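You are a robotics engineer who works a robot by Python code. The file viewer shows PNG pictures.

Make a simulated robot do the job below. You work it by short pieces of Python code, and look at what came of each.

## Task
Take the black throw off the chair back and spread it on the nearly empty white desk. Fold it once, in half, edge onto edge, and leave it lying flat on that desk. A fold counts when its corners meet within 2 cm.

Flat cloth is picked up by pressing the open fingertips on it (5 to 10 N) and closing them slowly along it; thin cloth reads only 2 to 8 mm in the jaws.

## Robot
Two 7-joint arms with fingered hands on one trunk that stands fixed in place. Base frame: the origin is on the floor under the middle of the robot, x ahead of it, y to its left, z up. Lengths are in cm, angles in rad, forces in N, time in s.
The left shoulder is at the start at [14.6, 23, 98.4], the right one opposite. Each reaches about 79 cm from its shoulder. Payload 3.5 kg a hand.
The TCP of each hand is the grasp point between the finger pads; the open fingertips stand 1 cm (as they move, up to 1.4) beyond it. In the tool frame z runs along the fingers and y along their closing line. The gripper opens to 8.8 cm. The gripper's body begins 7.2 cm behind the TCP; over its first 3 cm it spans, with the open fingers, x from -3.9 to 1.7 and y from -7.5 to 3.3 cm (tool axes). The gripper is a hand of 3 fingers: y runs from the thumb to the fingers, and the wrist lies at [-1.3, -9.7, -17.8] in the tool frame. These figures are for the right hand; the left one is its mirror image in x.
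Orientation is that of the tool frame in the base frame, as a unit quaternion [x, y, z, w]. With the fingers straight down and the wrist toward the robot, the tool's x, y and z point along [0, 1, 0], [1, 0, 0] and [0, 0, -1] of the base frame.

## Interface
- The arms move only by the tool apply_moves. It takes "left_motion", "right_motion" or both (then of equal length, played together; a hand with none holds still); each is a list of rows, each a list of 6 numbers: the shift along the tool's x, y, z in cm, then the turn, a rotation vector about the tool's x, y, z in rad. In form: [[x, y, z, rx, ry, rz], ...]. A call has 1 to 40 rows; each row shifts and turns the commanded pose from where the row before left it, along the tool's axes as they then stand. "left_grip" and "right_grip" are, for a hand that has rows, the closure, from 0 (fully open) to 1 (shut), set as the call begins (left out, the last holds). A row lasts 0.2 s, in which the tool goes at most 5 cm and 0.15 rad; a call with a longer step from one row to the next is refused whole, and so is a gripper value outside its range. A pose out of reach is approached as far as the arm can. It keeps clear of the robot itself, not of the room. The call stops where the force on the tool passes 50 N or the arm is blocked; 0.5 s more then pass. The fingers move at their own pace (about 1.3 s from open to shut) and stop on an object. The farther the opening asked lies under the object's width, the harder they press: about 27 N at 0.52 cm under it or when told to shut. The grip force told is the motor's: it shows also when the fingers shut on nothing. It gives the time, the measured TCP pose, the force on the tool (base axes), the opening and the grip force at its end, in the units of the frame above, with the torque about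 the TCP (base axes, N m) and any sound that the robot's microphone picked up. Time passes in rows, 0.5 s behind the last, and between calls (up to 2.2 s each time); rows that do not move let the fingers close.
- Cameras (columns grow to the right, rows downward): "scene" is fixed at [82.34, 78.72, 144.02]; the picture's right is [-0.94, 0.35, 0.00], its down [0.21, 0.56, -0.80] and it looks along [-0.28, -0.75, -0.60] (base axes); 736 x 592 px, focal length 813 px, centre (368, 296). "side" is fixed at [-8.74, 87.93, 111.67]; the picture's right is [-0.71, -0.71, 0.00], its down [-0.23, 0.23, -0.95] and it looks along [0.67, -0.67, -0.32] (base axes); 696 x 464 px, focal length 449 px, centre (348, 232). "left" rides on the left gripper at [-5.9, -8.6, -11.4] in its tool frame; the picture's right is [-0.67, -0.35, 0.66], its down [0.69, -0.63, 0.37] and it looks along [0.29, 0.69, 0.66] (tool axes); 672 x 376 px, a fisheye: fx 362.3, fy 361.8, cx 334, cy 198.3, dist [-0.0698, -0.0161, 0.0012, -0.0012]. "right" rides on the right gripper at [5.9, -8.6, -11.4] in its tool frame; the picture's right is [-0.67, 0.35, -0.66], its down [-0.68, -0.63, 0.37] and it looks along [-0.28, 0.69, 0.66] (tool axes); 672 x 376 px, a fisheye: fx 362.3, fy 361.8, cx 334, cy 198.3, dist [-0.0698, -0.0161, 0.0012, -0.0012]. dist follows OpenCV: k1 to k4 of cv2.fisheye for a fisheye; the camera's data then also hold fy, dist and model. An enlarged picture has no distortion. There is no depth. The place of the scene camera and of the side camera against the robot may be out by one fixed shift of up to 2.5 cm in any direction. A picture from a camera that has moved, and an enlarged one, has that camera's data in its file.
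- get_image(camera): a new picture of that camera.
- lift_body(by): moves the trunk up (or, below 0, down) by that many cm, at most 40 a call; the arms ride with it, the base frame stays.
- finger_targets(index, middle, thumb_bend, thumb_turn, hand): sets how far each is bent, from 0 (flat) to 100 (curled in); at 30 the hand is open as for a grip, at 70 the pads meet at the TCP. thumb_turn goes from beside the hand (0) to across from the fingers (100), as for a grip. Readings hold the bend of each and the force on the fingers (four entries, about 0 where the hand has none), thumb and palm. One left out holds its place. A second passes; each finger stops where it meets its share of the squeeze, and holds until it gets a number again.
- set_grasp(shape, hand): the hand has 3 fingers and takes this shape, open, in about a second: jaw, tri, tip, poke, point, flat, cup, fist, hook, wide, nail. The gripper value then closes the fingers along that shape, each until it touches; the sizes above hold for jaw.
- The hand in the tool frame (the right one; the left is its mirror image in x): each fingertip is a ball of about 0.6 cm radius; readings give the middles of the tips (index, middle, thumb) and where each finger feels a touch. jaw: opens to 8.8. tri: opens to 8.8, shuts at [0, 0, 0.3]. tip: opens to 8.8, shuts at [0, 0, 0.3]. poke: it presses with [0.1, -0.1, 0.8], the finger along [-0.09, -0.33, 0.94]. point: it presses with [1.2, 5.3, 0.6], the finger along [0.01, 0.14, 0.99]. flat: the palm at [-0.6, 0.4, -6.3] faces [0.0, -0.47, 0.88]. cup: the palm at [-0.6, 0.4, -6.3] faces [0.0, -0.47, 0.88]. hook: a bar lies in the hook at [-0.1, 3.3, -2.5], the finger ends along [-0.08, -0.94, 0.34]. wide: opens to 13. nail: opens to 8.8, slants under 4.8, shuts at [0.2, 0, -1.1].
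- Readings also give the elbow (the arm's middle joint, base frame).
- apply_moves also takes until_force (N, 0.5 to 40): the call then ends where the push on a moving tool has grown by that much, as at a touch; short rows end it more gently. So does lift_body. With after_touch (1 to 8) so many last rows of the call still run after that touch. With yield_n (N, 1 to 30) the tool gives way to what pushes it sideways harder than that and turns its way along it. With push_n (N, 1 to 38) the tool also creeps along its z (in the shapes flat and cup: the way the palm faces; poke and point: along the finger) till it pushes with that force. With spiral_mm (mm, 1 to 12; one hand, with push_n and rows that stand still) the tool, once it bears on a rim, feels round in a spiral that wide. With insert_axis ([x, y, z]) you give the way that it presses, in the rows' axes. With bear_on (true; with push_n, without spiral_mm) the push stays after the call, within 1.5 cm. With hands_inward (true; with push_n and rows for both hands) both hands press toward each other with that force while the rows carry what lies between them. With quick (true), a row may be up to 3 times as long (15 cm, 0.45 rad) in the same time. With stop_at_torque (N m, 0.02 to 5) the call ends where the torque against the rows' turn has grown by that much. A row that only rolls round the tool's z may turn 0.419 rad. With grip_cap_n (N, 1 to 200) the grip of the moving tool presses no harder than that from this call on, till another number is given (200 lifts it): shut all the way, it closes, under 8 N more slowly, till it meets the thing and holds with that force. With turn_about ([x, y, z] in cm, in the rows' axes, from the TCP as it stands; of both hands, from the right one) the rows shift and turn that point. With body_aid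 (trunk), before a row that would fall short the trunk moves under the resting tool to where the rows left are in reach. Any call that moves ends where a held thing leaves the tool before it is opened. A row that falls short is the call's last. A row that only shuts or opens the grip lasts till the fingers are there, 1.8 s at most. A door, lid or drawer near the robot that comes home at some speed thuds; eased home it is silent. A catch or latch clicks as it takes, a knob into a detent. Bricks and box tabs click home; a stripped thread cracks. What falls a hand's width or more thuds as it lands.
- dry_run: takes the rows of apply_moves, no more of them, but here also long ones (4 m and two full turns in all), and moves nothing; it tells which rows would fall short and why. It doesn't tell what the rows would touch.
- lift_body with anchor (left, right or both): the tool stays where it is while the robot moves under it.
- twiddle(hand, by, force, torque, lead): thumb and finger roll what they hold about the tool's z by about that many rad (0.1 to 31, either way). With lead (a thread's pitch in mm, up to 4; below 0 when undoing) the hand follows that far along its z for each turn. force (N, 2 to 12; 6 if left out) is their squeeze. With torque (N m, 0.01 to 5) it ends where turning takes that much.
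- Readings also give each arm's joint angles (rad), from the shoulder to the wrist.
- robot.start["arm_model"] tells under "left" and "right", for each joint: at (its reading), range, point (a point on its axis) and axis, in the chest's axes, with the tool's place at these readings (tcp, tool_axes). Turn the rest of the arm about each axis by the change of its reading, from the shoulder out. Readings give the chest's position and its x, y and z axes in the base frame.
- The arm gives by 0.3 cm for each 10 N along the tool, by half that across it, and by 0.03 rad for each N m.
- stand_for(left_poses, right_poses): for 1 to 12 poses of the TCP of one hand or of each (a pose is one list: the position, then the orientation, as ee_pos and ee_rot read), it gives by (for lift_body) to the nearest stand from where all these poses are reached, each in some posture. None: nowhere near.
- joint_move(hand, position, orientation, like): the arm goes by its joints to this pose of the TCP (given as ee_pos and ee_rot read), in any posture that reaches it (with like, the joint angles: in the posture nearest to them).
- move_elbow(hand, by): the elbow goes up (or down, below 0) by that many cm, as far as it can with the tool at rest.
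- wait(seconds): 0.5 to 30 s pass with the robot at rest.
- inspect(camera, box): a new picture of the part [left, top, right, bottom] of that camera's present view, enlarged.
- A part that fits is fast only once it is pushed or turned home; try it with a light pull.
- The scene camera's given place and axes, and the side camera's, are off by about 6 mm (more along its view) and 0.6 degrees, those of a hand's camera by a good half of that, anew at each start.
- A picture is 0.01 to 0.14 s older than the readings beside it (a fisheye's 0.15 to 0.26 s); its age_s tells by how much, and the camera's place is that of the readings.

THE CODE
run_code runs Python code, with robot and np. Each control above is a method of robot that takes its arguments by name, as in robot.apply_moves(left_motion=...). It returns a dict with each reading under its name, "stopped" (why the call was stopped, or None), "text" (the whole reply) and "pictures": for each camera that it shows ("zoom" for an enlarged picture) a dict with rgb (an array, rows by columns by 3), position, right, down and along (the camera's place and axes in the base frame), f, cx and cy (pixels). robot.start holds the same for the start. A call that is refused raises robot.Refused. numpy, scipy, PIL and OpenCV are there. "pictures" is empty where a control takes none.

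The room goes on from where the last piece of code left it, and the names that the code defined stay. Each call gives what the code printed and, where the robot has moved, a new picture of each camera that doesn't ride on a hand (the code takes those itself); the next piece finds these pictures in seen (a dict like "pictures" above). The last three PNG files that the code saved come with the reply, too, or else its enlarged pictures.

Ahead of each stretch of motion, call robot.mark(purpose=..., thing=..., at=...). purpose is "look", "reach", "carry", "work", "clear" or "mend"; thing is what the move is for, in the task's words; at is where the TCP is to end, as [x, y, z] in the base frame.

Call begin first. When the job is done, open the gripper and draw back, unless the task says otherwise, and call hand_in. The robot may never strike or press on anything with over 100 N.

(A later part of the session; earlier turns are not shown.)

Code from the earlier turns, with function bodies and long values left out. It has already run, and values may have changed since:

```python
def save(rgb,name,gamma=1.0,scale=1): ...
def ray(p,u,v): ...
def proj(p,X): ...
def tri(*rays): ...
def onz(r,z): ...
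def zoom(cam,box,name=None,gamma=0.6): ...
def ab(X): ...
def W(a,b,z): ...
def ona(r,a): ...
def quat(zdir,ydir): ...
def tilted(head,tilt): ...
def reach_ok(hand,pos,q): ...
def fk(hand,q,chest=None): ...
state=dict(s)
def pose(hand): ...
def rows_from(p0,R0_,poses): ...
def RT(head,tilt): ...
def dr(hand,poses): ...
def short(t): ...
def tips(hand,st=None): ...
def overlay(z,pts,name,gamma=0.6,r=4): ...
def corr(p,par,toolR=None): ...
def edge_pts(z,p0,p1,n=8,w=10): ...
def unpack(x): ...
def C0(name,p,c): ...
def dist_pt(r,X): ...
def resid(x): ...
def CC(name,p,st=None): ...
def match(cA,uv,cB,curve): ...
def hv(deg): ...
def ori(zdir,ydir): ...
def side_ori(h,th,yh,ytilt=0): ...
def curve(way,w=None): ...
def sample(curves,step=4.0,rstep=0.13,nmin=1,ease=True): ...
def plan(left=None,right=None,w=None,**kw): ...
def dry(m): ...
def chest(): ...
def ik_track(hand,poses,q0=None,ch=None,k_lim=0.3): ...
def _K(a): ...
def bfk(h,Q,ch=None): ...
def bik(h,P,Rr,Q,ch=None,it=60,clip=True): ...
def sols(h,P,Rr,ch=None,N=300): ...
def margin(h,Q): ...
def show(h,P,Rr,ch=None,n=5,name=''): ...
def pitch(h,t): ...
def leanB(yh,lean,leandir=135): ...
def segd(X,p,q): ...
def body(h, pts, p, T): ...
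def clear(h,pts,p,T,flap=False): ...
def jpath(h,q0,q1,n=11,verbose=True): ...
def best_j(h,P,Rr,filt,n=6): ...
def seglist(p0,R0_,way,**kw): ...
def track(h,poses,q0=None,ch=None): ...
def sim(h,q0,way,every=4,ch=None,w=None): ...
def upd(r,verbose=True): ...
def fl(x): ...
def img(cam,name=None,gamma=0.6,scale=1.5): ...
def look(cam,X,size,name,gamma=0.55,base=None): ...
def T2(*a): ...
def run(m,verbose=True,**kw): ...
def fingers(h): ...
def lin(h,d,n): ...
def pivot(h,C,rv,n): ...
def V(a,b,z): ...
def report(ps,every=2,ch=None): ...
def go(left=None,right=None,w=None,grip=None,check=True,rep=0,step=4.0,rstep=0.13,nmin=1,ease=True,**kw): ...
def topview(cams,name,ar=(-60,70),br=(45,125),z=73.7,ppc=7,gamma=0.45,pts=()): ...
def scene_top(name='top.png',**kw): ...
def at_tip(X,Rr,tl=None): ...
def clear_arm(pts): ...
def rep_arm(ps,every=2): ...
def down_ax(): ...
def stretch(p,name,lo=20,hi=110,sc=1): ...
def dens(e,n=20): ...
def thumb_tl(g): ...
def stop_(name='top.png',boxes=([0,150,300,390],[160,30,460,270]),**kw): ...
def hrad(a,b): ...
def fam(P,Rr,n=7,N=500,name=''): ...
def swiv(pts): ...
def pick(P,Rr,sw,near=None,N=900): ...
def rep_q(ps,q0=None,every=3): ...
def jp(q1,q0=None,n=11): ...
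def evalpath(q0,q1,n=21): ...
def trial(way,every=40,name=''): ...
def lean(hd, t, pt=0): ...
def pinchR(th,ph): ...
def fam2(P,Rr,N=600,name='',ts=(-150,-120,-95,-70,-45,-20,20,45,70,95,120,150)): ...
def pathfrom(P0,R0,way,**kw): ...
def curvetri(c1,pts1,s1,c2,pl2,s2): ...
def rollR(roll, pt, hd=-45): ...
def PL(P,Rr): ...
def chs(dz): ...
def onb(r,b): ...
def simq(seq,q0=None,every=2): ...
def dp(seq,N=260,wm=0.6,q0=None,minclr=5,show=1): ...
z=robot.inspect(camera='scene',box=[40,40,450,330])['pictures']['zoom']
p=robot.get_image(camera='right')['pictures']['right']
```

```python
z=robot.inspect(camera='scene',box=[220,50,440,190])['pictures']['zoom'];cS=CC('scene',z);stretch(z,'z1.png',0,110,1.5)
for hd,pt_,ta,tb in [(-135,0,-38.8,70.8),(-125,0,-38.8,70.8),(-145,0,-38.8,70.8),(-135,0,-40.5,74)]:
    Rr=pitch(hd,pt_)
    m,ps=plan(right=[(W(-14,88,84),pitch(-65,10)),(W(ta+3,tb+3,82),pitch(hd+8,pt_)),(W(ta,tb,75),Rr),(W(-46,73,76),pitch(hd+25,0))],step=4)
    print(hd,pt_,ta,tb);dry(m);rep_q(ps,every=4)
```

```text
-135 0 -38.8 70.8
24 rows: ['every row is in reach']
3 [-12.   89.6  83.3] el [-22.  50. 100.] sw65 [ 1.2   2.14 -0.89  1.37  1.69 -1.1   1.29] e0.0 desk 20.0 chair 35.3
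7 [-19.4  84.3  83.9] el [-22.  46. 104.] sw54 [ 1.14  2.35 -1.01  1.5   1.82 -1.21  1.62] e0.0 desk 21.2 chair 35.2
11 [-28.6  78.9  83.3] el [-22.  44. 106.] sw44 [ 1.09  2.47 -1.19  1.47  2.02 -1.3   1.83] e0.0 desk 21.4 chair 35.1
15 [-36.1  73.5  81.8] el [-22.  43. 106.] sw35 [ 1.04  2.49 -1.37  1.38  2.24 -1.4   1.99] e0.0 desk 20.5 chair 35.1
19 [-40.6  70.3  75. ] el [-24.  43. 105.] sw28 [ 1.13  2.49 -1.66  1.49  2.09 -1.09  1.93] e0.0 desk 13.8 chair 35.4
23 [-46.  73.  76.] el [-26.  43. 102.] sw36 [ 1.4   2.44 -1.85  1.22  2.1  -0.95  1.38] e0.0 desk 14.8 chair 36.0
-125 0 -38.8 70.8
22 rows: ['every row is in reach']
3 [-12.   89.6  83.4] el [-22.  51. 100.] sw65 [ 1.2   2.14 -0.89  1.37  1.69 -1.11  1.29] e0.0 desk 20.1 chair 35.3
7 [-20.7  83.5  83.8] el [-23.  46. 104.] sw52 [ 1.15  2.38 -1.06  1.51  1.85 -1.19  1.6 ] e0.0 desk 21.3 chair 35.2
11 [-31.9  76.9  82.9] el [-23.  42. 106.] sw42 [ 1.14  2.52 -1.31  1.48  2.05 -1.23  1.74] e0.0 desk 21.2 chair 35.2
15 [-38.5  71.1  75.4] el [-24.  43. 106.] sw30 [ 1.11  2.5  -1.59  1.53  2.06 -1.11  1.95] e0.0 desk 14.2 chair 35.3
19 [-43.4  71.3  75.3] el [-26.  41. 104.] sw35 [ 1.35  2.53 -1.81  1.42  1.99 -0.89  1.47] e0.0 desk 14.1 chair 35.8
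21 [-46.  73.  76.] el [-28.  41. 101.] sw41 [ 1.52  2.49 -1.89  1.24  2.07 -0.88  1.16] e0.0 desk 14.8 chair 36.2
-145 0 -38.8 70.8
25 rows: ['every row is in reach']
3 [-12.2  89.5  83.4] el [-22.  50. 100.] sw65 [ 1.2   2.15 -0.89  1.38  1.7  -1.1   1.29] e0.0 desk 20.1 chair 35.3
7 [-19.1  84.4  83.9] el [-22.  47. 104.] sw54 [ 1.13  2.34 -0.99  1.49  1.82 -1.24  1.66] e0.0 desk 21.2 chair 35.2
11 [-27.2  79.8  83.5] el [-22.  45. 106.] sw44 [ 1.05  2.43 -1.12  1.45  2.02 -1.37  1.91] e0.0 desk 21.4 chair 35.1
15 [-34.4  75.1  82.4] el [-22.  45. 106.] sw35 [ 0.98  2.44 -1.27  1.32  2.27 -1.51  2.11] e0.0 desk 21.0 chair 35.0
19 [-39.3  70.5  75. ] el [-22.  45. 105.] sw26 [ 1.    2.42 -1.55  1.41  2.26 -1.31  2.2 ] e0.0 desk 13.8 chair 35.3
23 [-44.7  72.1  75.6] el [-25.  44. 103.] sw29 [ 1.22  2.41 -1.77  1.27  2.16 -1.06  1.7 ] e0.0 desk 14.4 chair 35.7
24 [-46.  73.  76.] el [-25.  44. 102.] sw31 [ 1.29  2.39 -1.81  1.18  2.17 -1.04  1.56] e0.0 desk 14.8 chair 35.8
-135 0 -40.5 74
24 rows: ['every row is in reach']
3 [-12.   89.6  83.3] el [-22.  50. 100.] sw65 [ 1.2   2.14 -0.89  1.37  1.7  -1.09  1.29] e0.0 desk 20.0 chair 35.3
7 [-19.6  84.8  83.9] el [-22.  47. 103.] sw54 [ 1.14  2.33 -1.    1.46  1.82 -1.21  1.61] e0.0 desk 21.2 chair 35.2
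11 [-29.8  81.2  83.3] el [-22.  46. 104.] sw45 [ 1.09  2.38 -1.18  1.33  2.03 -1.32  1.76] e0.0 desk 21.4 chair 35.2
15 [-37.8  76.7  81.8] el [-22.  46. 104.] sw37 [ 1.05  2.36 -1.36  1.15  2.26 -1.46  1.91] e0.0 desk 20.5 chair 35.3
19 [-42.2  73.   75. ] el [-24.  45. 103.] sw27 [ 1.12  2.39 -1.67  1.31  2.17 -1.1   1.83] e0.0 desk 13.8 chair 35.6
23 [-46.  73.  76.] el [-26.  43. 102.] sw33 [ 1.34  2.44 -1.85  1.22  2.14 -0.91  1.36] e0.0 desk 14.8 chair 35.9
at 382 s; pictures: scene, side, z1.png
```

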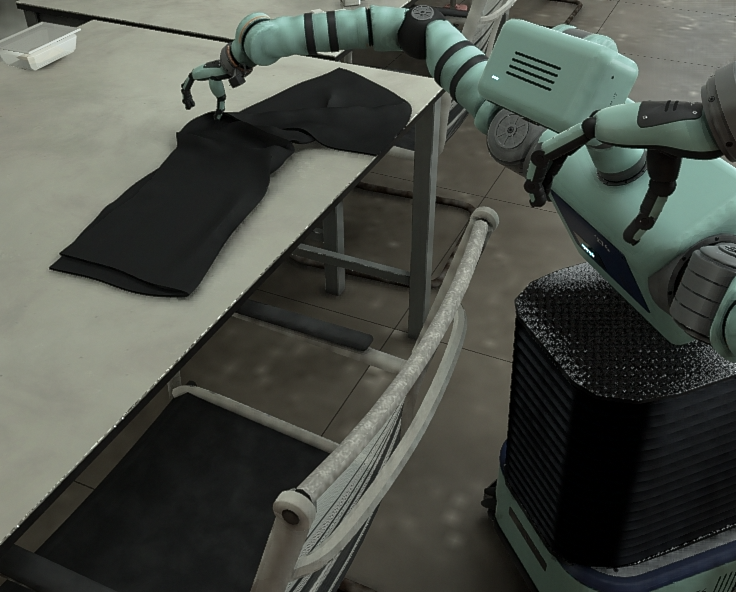

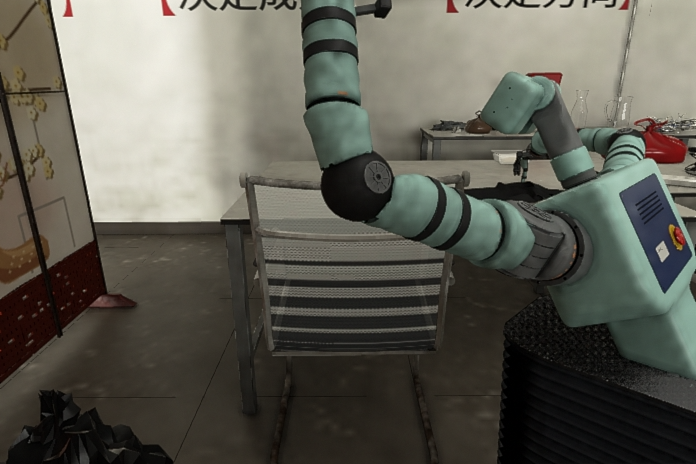

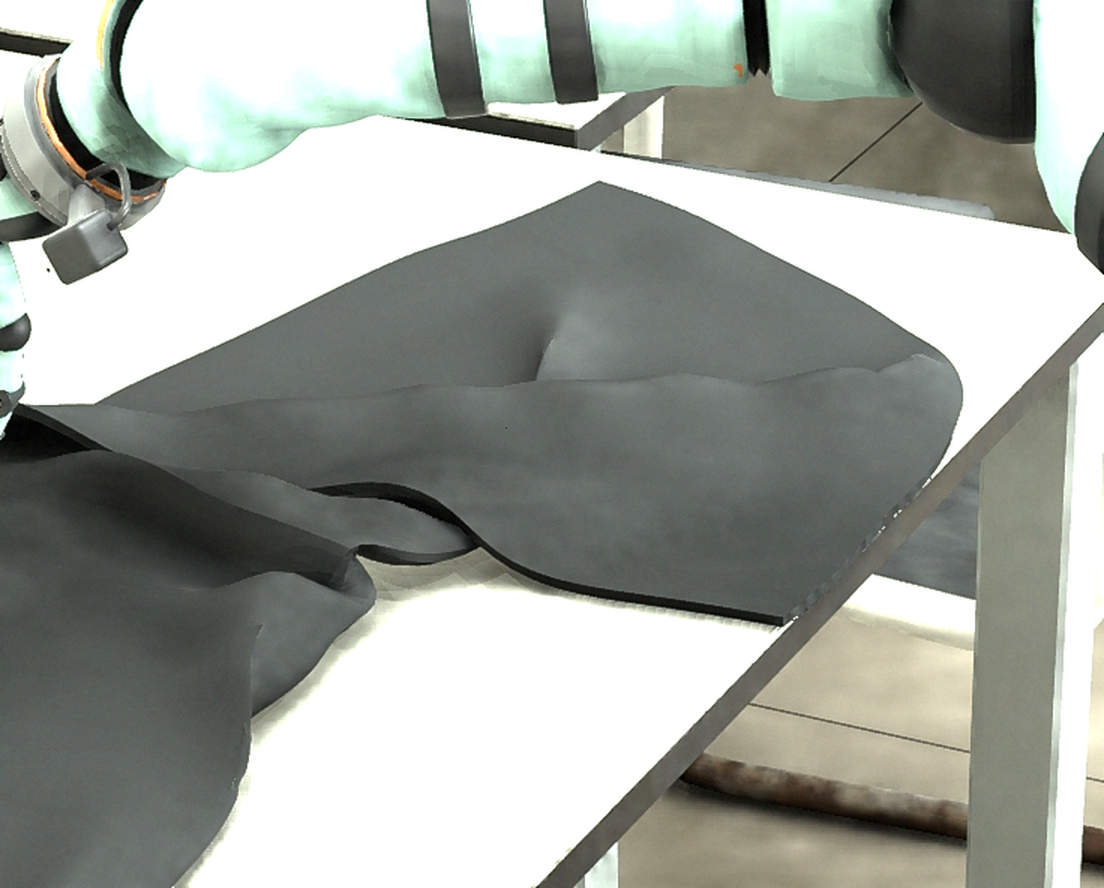

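```python
Re=pitch(-143,-0.5)
robot.mark(purpose="reach",thing="right edge of the black throw",at=fl(W(-38.4,71.3,74.2)))
r=go(right=[(W(-9,92,83),pitch(-52,12)),(W(-22,83,85),pitch(-95,4)),(W(-36.5,72.5,81),pitch(-139,0)),(W(-38.4,71.3,75.6),Re)],step=4,grip=0.0);fingers('right')
p=robot.get_image(camera='right')['pictures']['right']; stretch(p,'r.png',0,140,1.6);cR=CC('right',p)
c=look('scene',W(-40,71,74),150,'z1.png')
print([(proj(cR,np.r_[t[:2],73.5])*1.6).round(0) for t in tips('right')])
```

```text
stopped: None t 386.1
left [ 58.3  10.8 112.1] F [0.3, 0.3, 0.2] w 6.29 gf 0.0 q [ 2.46  1.71 -0.68  1.44  2.86 -2.22  0.77] elb [ 55.  -14.2 100.4]
right [-38.7  71.2  75.6] F [-0.3, 0.4, -0.2] w 8.8 gf 0.1 q [ 1.12  2.41 -1.55  1.38  2.24 -1.43  2.25] elb [-23.5  44.6 103.8]
["right joints allow a turn about the tool's z of: [0.698, -0.524]"]
right tips [array([-43.7,  71.1,  75.4]), array([-43.5,  69.6,  75.3]), array([-33.8,  71.9,  75.6])] ff [0.0, 0.1, 0.0, 0.0, 0.0, 0.0] bend [30.0, 30.0, 33.0, 98.0]
[array([527., 314.]), array([556., 344.]), array([404., 577.])]
at 386 s; pictures: scene, side, r.png, z1.png
```

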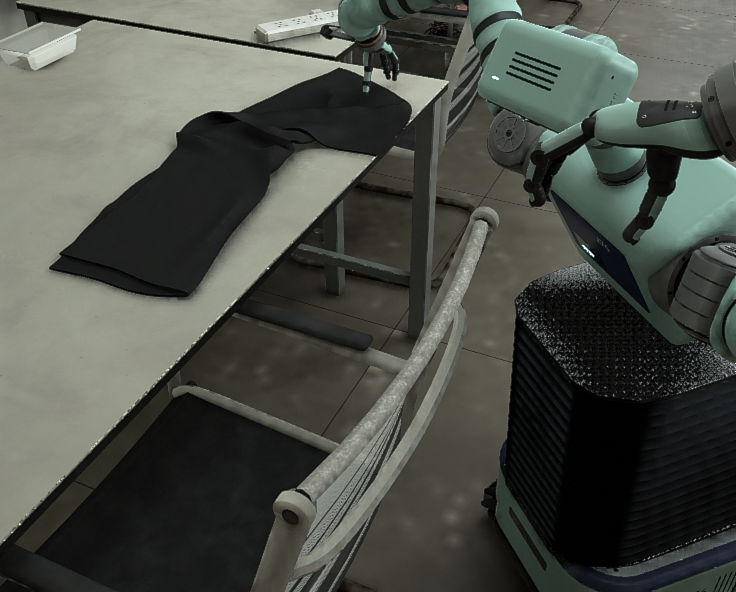

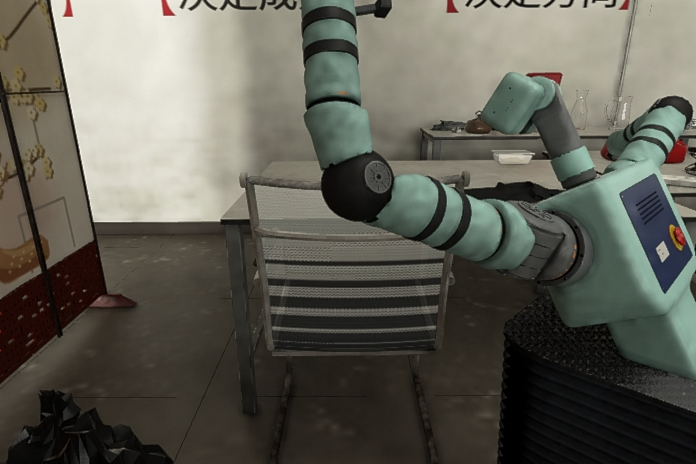

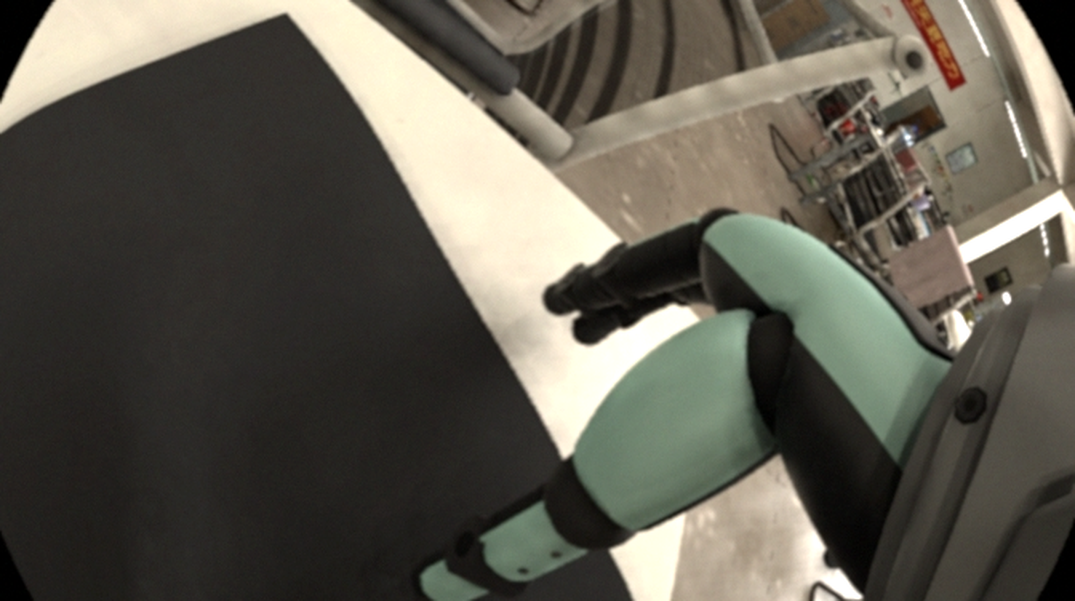

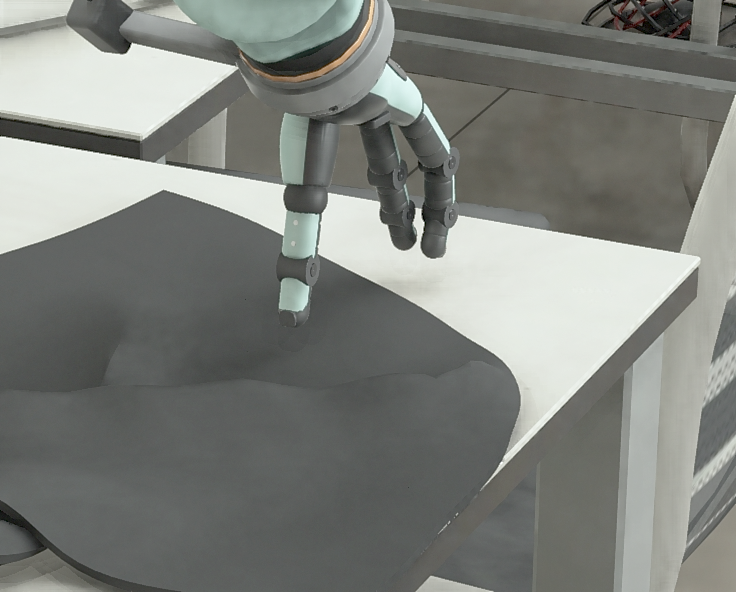

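```python
print([ab(onz(ray(cR,u/1.6,v/1.6),73.7)) for u,v in [(285,14),(400,175),(460,280),(510,365),(555,450)]])
r=run({'right_motion':lin('right',W(0.4,0.1,-1.9),5)},until_force=2.5);fingers('right')
r=run({'right_motion':[[0]*6]*14},push_n=4,right_grip=1.0);fingers('right')
r=run({'right_motion':lin('right',W(-0.8,0.3,1.5),3)+[[0]*6]*2});fingers('right')
c=look('scene',W(-40,71,74),150,'z1.png')
p=robot.get_image(camera='right')['pictures']['right']; stretch(p,'r.png',0,140,1.5)
```

```text
[array([-47.4,  85. ,  73.7]), array([-44.7,  77.4,  73.7]), array([-42.8,  73.9,  73.7]), array([-41.3,  71.2,  73.7]), array([-39.7,  68.6,  73.7])]
stopped: stopped in row 5 (right hand): the force on the tool changed by as much as was asked; the commanded pose now lies on the row's line, as far along as the tool got t 387.7
left [ 58.3  10.8 112.1] F [0.6, -0.5, 0.5] w 6.29 gf 0.1 q [ 2.45  1.71 -0.68  1.44  2.86 -2.21  0.77] elb [ 55.  -14.2 100.4]
right [-38.1  71.2  74.1] F [0.6, -0.2, 1.7] w 8.8 gf 0.1 q [ 1.1   2.39 -1.56  1.4   2.23 -1.39  2.27] elb [-23.2  45.4 103.7]
["right joints allow a turn about the tool's z of: [0.698, -0.698]", "stopped in row 5 (right hand): the force on the tool changed by as much as was asked; the commanded pose now lies on the row's line, as far along as the tool got"]
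right tips [array([-43.1,  71.1,  73.9]), array([-42.9,  69.5,  73.8]), array([-33.2,  71.8,  74.1])] ff [0.1, 0.0, 0.0, 0.0, 0.0, 0.0] bend [30.0, 30.0, 33.0, 97.0]
stopped: None t 391.4
left [ 58.6  10.8 112. ] F [0.9, -0.5, 0.4] w 6.29 gf 0.1 q [ 2.45  1.71 -0.68  1.44  2.86 -2.22  0.77] elb [ 55.  -14.2 100.4]
right [-38.   71.2  74.1] F [0.8, 1.2, 2.7] w 0.69 gf 27.0 q [ 1.11  2.39 -1.56  1.4   2.23 -1.39  2.27] elb [-23.2  45.4 103.7]
["right joints allow a turn about the tool's z of: [0.698, -0.698]"]
right tips [array([-37.5,  71.9,  74.1]), array([-37.6,  70.4,  74. ]), array([-35.9,  71.5,  73.9])] ff [0.0, 0.0, 0.0, 0.0, 0.0, 0.0] bend [73.0, 73.0, 56.0, 100.0]
stopped: None t 392.7
left [ 58.6  10.7 112. ] F [-0.6, -0.6, 0.1] w 6.29 gf 0.0 q [ 2.44  1.72 -0.68  1.44  2.86 -2.2   0.76] elb [ 54.9 -14.7 100.2]
right [-38.8  71.7  75.5] F [0.7, -0.4, 0.6] w 0.01 gf 26.6 q [ 1.11  2.39 -1.55  1.34  2.26 -1.42  2.22] elb [-23.1  45.3 103.5]
["right joints allow a turn about the tool's z of: [0.698, -0.698]"]
right tips [array([-38.5,  72.2,  75.4]), array([-38.2,  70.8,  75.3]), array([-37. ,  72. ,  75.3])] ff [0.0, 0.0, 0.1, 0.0, 0.0, 0.0] bend [73.0, 73.0, 58.0, 100.0]
at 393 s; pictures: scene, side, z1.png, r.png
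```

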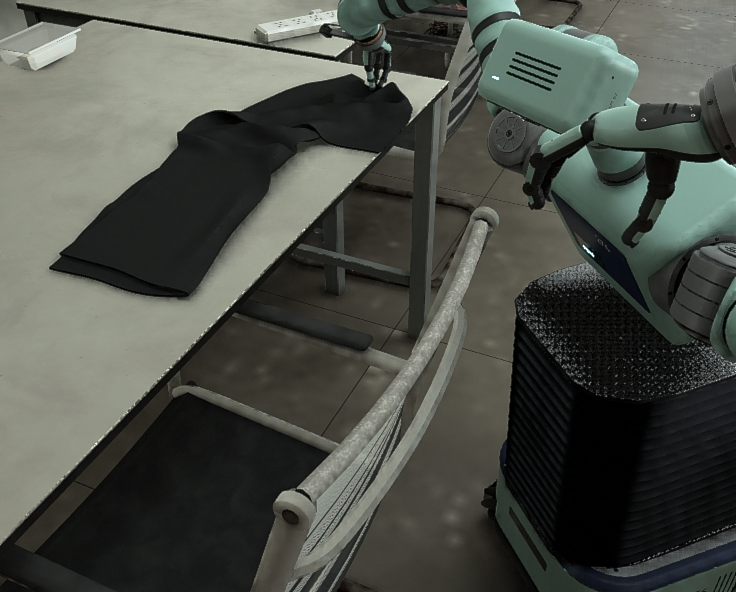

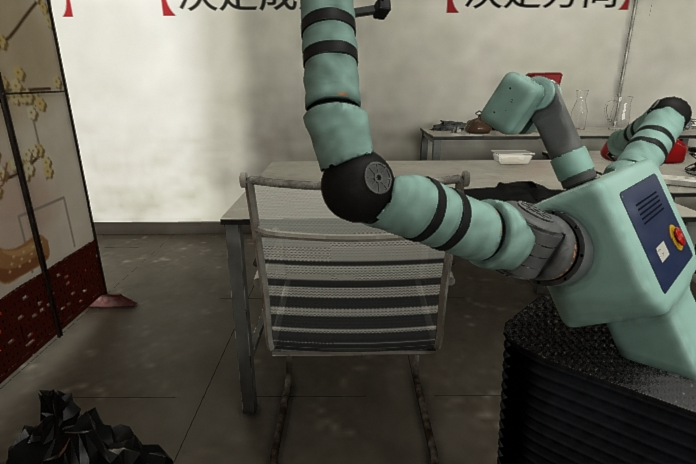

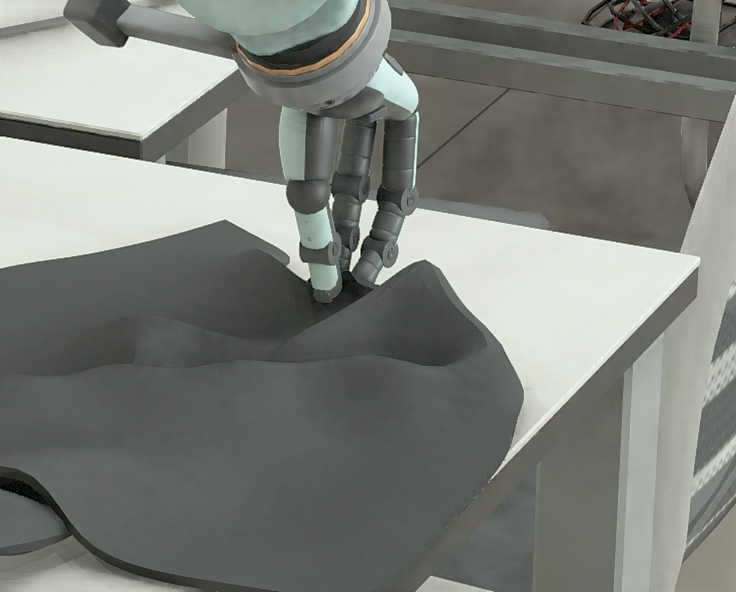

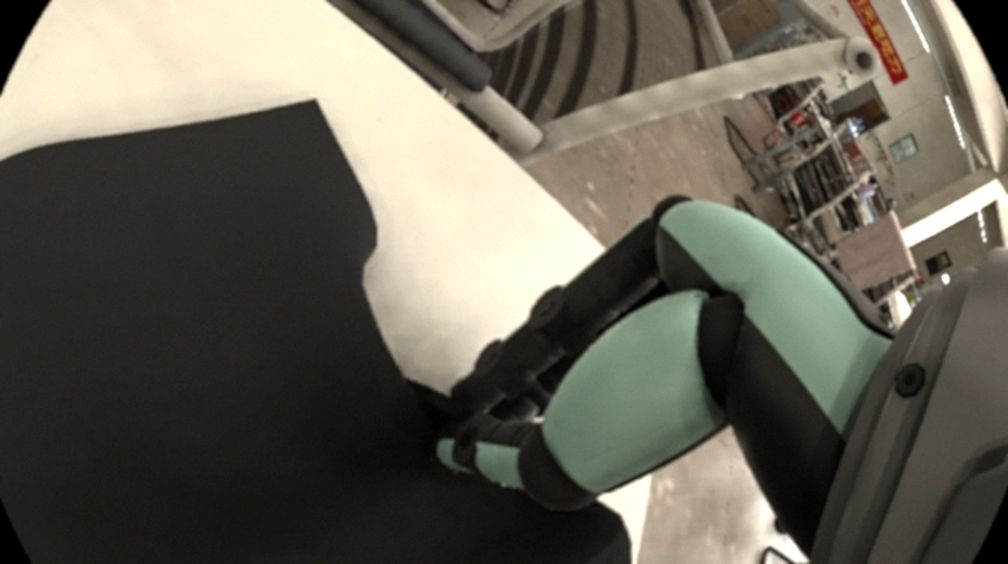

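```python
cs=stop_()
zr=robot.inspect(camera='right',box=[230,200,400,360])['pictures']['zoom'];cRz=CC('right',zr);stretch(zr,'r.png',0,90,1.3)
z3=robot.inspect(camera='scene',box=[335,55,425,125])['pictures']['zoom'];cS3=CC('scene',z3);stretch(z3,'z2.png',5,120,1.3)
print(state['right_fingertips'])
```

```text
[[0.5, -0.4, 0.1], [-0.93, -0.47, 0.22], [0.06, -1.84, 0.24]]
at 393 s; pictures: top.png, r.png, z2.png
```

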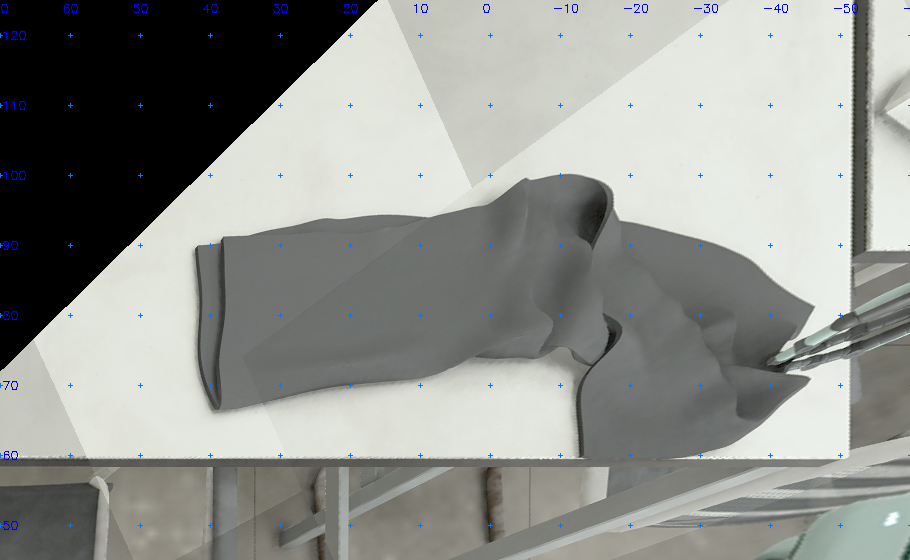

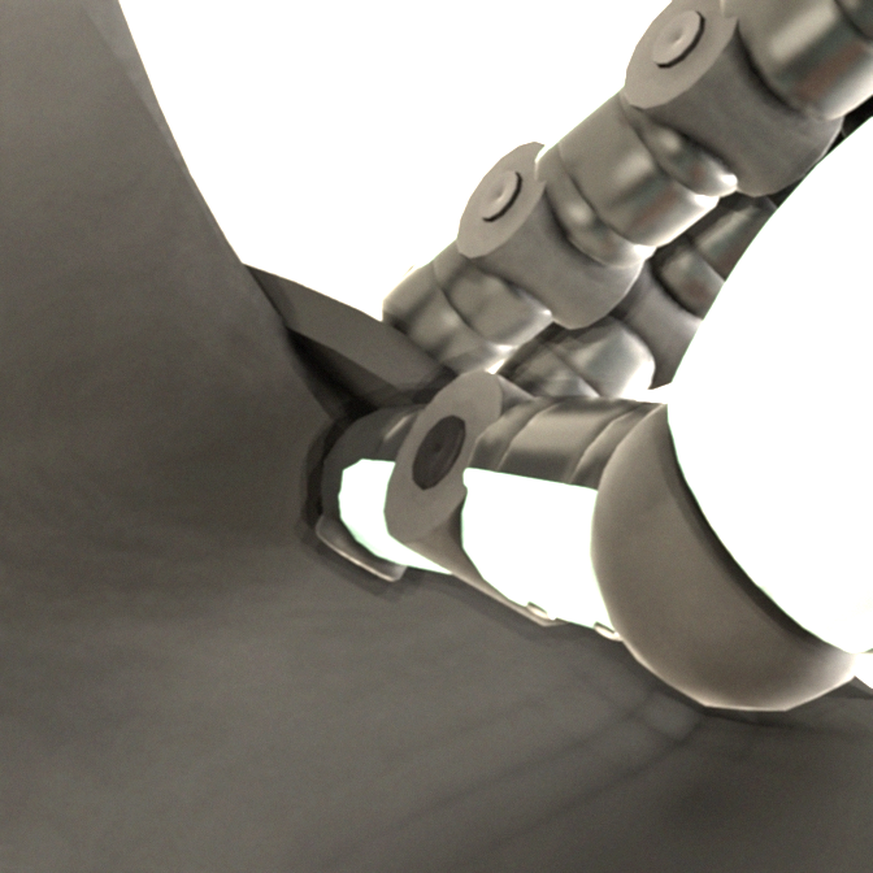

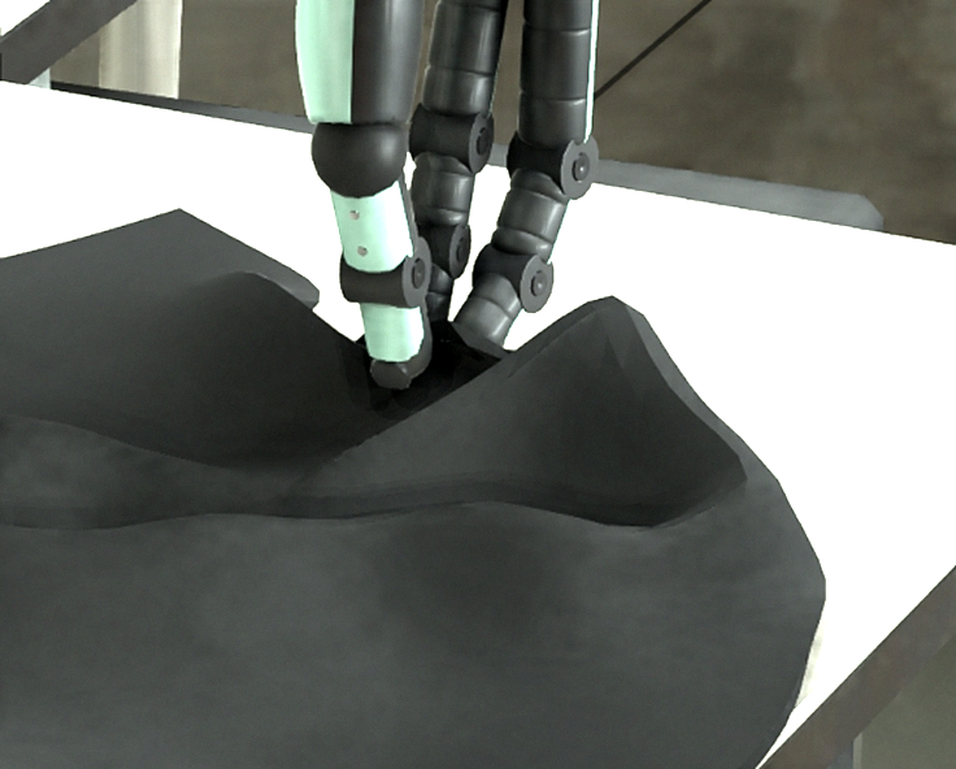

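```python
robot.mark(purpose="work",thing="right edge of the black throw",at=fl(W(-48.8,75,75.6)))
m,ps=plan(right=[(W(-44,73.5,76.5),pitch(-132,2)),(W(-48.8,75,75.8),pitch(-120,4))],step=1.2,rstep=0.06);dry(m);rep_q(ps,every=4)
r=go(right=[(W(-44,73.5,76.5),pitch(-132,2)),(W(-48.8,75,75.8),pitch(-120,4))],step=1.2,rstep=0.06);fingers('right')
cs=stop_()
z=robot.inspect(camera='scene',box=[220,30,440,180])['pictures']['zoom'];cS=CC('scene',z);stretch(z,'z1.png',0,110,1.5)
p=robot.get_image(camera='right')['pictures']['right']; stretch(p,'r.png',0,110,1.5)
```

```text
11 rows: ['every row is in reach']
3 [-42.5  73.   76.4] el [-24.  46. 102.] sw32 [ 1.18  2.35 -1.63  1.22  2.18 -1.32  2.  ] e0.0 desk 15.0 chair 35.6
7 [-46.7  74.4  76.3] el [-25.  46. 101.] sw31 [ 1.29  2.31 -1.79  1.08  2.14 -1.14  1.7 ] e0.0 desk 14.5 chair 35.8
10 [-48.8  75.   75.8] el [-25.  46. 100.] sw30 [ 1.37  2.29 -1.9   1.    2.14 -1.02  1.51] e0.0 desk 13.9 chair 35.9
stopped: None t 395.3
left [ 58.6  10.7 112. ] F [-0.4, 1.1, -0.1] w 6.29 gf 0.0 q [ 2.44  1.72 -0.68  1.44  2.86 -2.2   0.76] elb [ 55.  -14.6  99.9]
right [-49.   74.8  75.8] F [1.3, 1.2, 0.4] w 0.01 gf 27.4 q [ 1.36  2.3  -1.91  1.    2.16 -1.01  1.5 ] elb [-25.3  46.2 100. ]
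["right joints allow a turn about the tool's z of: [0.524, -1.396]"]
right tips [array([-48.6,  75.2,  75.7]), array([-48.8,  73.8,  75.6]), array([-47.2,  74.5,  75.4])] ff [0.1, 0.0, 0.0, 0.1, 0.1, 0.0] bend [72.0, 73.0, 58.0, 100.0]
at 395 s; pictures: scene, side, top.png, z1.png, r.png
```

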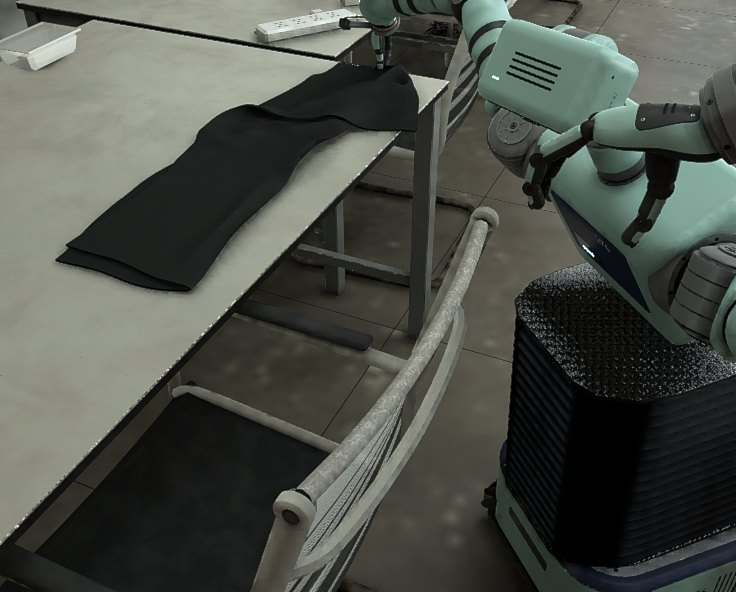

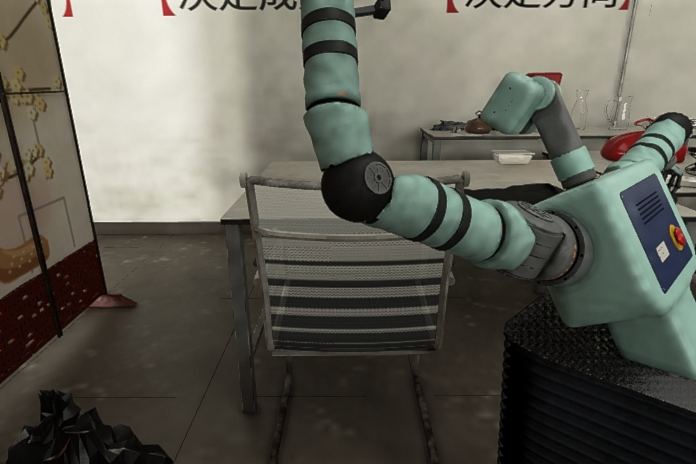

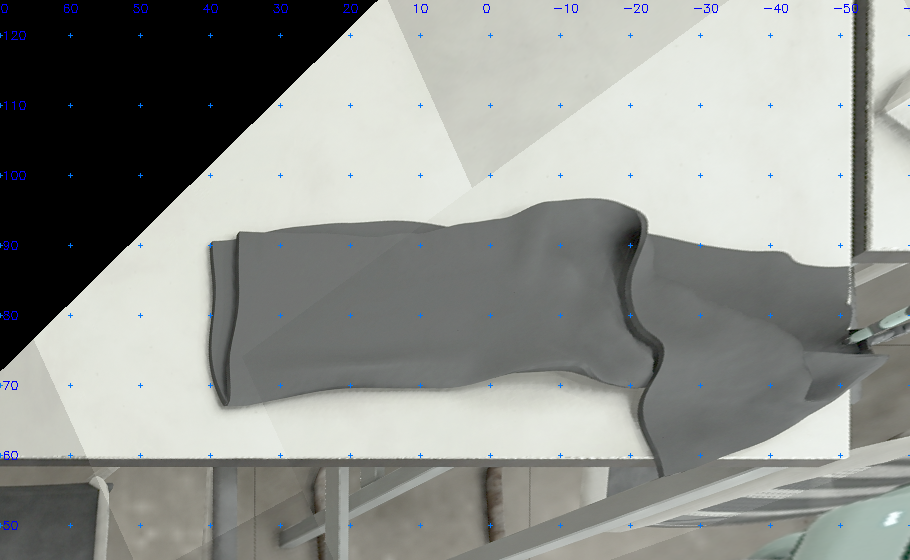

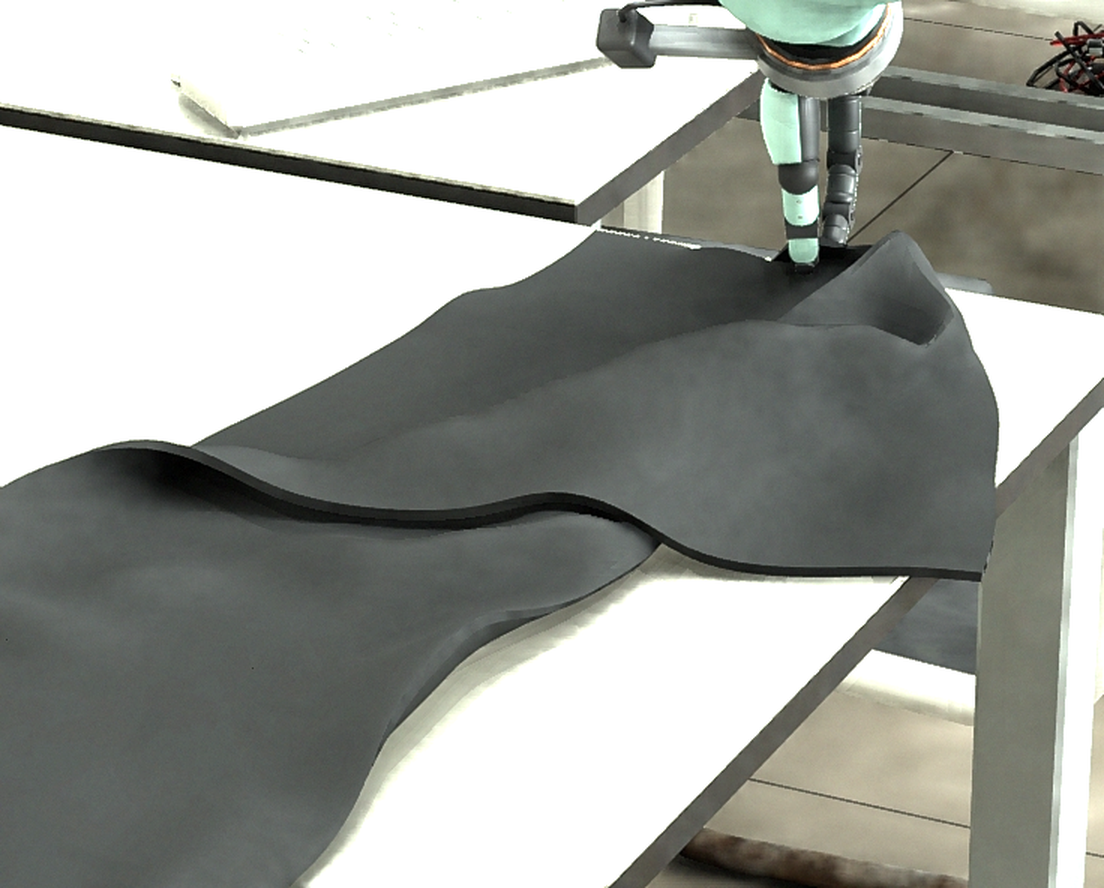

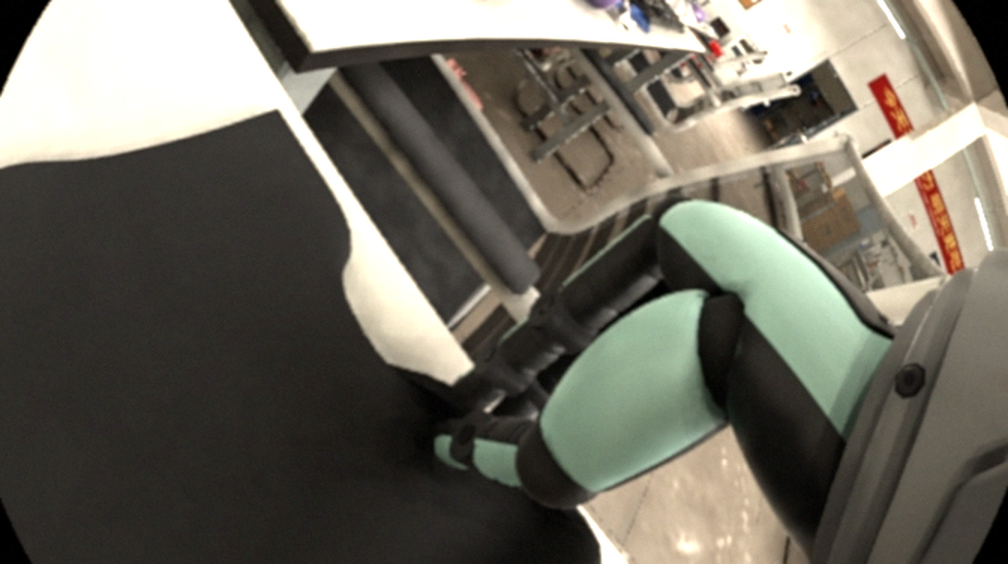

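```python
robot.mark(purpose="work",thing="right edge of the black throw",at=fl(W(-47.3,78,75.0)))
r=go(right=[(W(-47.3,78,75.0),pitch(-116,4))],step=0.8,rstep=0.06);fingers('right')
robot.mark(purpose="clear",thing="right edge of the black throw",at=fl(W(-47.3,78,79)))
r=run({'right_motion':lin('right',[0,0,0.6],2)+lin('right',[0,0,3.2],4)},right_grip=0.4);fingers('right')
cs=stop_()
z=robot.inspect(camera='scene',box=[220,30,440,180])['pictures']['zoom'];cS=CC('scene',z);stretch(z,'z1.png',0,110,1.5)
p=robot.get_image(camera='right')['pictures']['right']; stretch(p,'r.png',0,110,1.5);cR=CC('right',p)
```

```text
stopped: None t 396.9
left [ 58.6  10.7 112. ] F [0.0, 0.2, 0.4] w 6.29 gf 0.0 q [ 2.44  1.72 -0.68  1.44  2.86 -2.2   0.76] elb [ 55.  -14.6  99.9]
right [-47.3  77.9  75.1] F [1.0, -0.1, 0.2] w 0.01 gf 27.3 q [ 1.38  2.22 -1.89  0.92  2.17 -1.    1.43] elb [-24.7  48.   98.4]
["right joints allow a turn about the tool's z of: [0.524, -1.222]"]
right tips [array([-46.7,  78.3,  75. ]), array([-47.2,  76.9,  74.9]), array([-45.5,  77.5,  74.8])] ff [0.0, 0.0, 0.0, 0.0, 0.0, 0.0] bend [72.0, 73.0, 58.0, 100.0]
stopped: None t 398.7
left [ 58.6  10.7 112. ] F [0.8, -0.4, -0.2] w 6.29 gf 0.1 q [ 2.44  1.72 -0.68  1.44  2.86 -2.2   0.76] elb [ 55.  -14.6  99.9]
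right [-47.3  78.1  78.8] F [-0.2, -0.5, 0.0] w 5.45 gf 0.1 q [ 1.38  2.24 -1.79  0.85  2.19 -1.12  1.39] elb [-24.5  47.7  99.1]
["right joints allow a turn about the tool's z of: [0.349, -1.222]"]
right tips [array([-50.3,  79.7,  78.7]), array([-50.8,  78.3,  78.8]), array([-44.2,  77. ,  78.3])] ff [0.0, 0.2, 0.0, 0.0, 0.0, 0.0] bend [45.0, 46.0, 46.0, 100.0]
at 399 s; pictures: scene, side, top.png, z1.png, r.png
```

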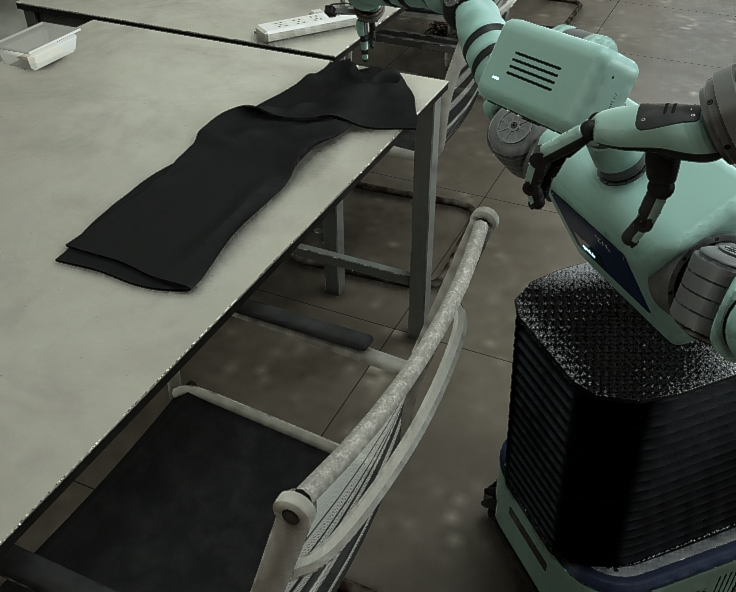

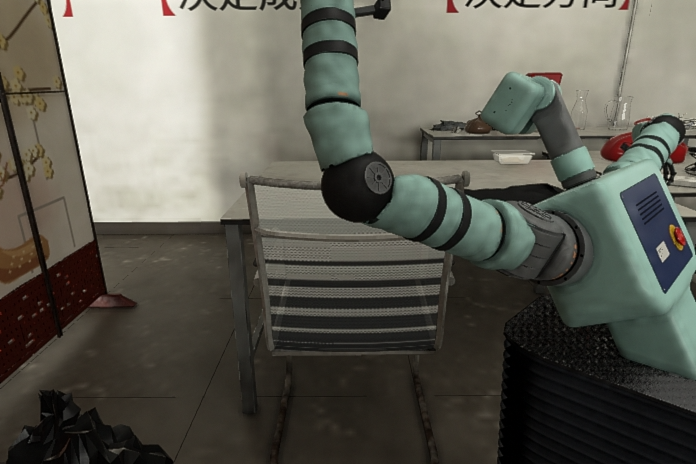

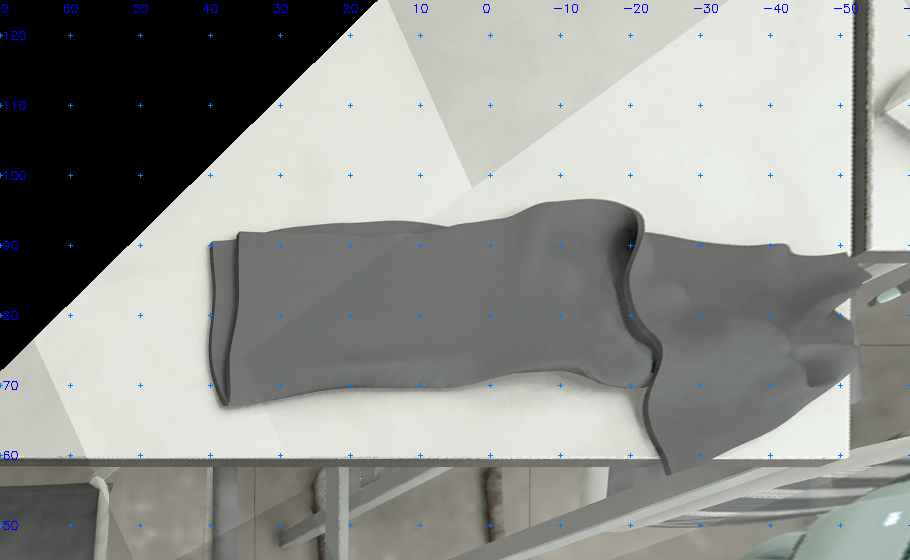

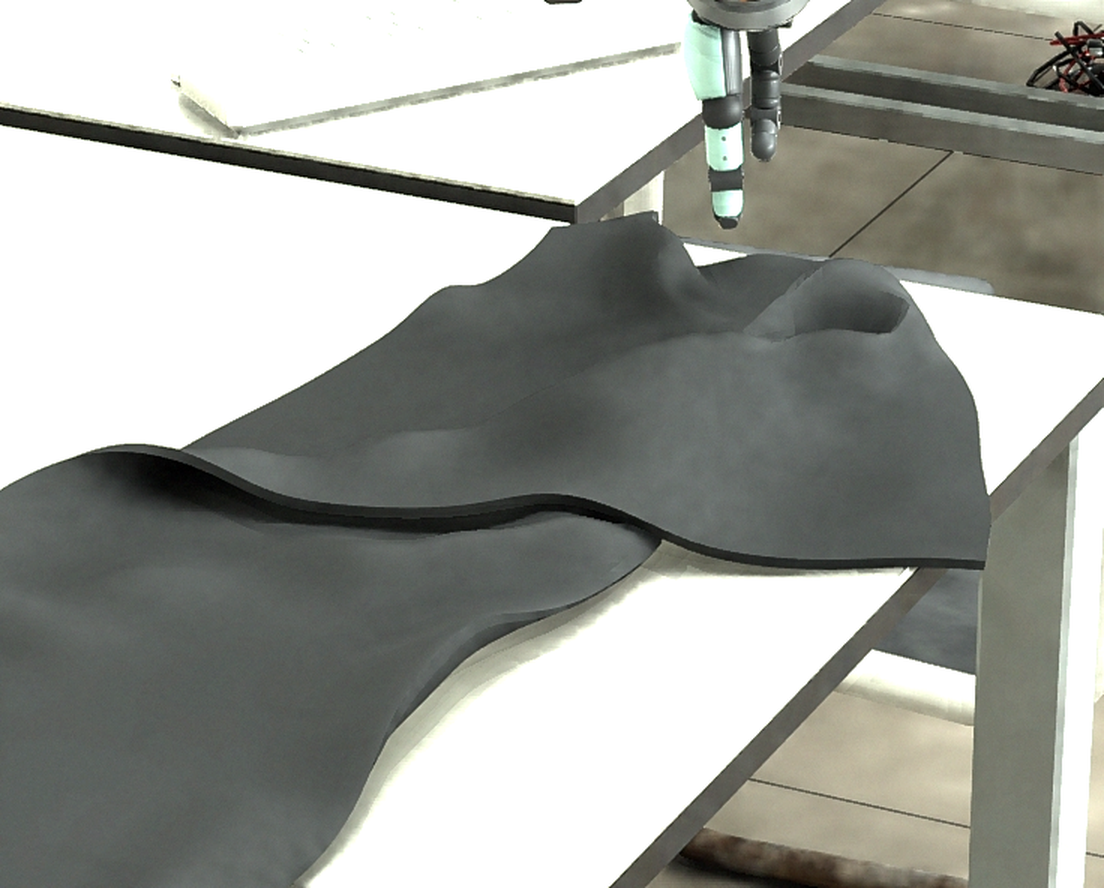

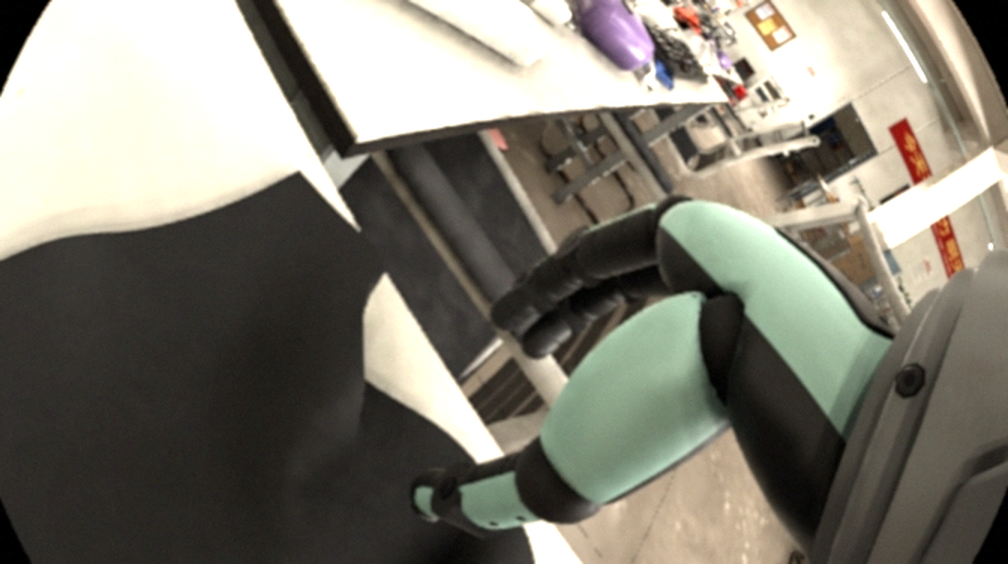

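```python
z3=robot.inspect(camera='scene',box=[300,45,420,115])['pictures']['zoom'];cS3=CC('scene',z3);stretch(z3,'z2.png',5,100,1.4)
zr=robot.inspect(camera='right',box=[120,90,380,360])['pictures']['zoom'];cRz=CC('right',zr);stretch(zr,'r.png',10,80,1.4)
print('B',T2(ray(cS,552/1.5,227/1.5),ray(cR,299/1.5,171/1.5)),ab(onz(ray(cR,299/1.5,171/1.5),73.7)))
print('crest',T2(ray(cS,655/1.5,212/1.5),ray(cR,380/1.5,258/1.5)))
print('valley',T2(ray(cS,700/1.5,268/1.5),ray(cR,366/1.5,380/1.5)))
```

```text
B (array([-49.9,  88.6,  74. ]), [0.05, 0.05]) [-50.2  88.8  73.7]
crest (array([-50.2,  83.6,  75.3]), [0.2, 0.2])
valley (array([-47.7,  80.2,  74.1]), [0.21, 0.21])
at 399 s; pictures: z2.png, r.png
```

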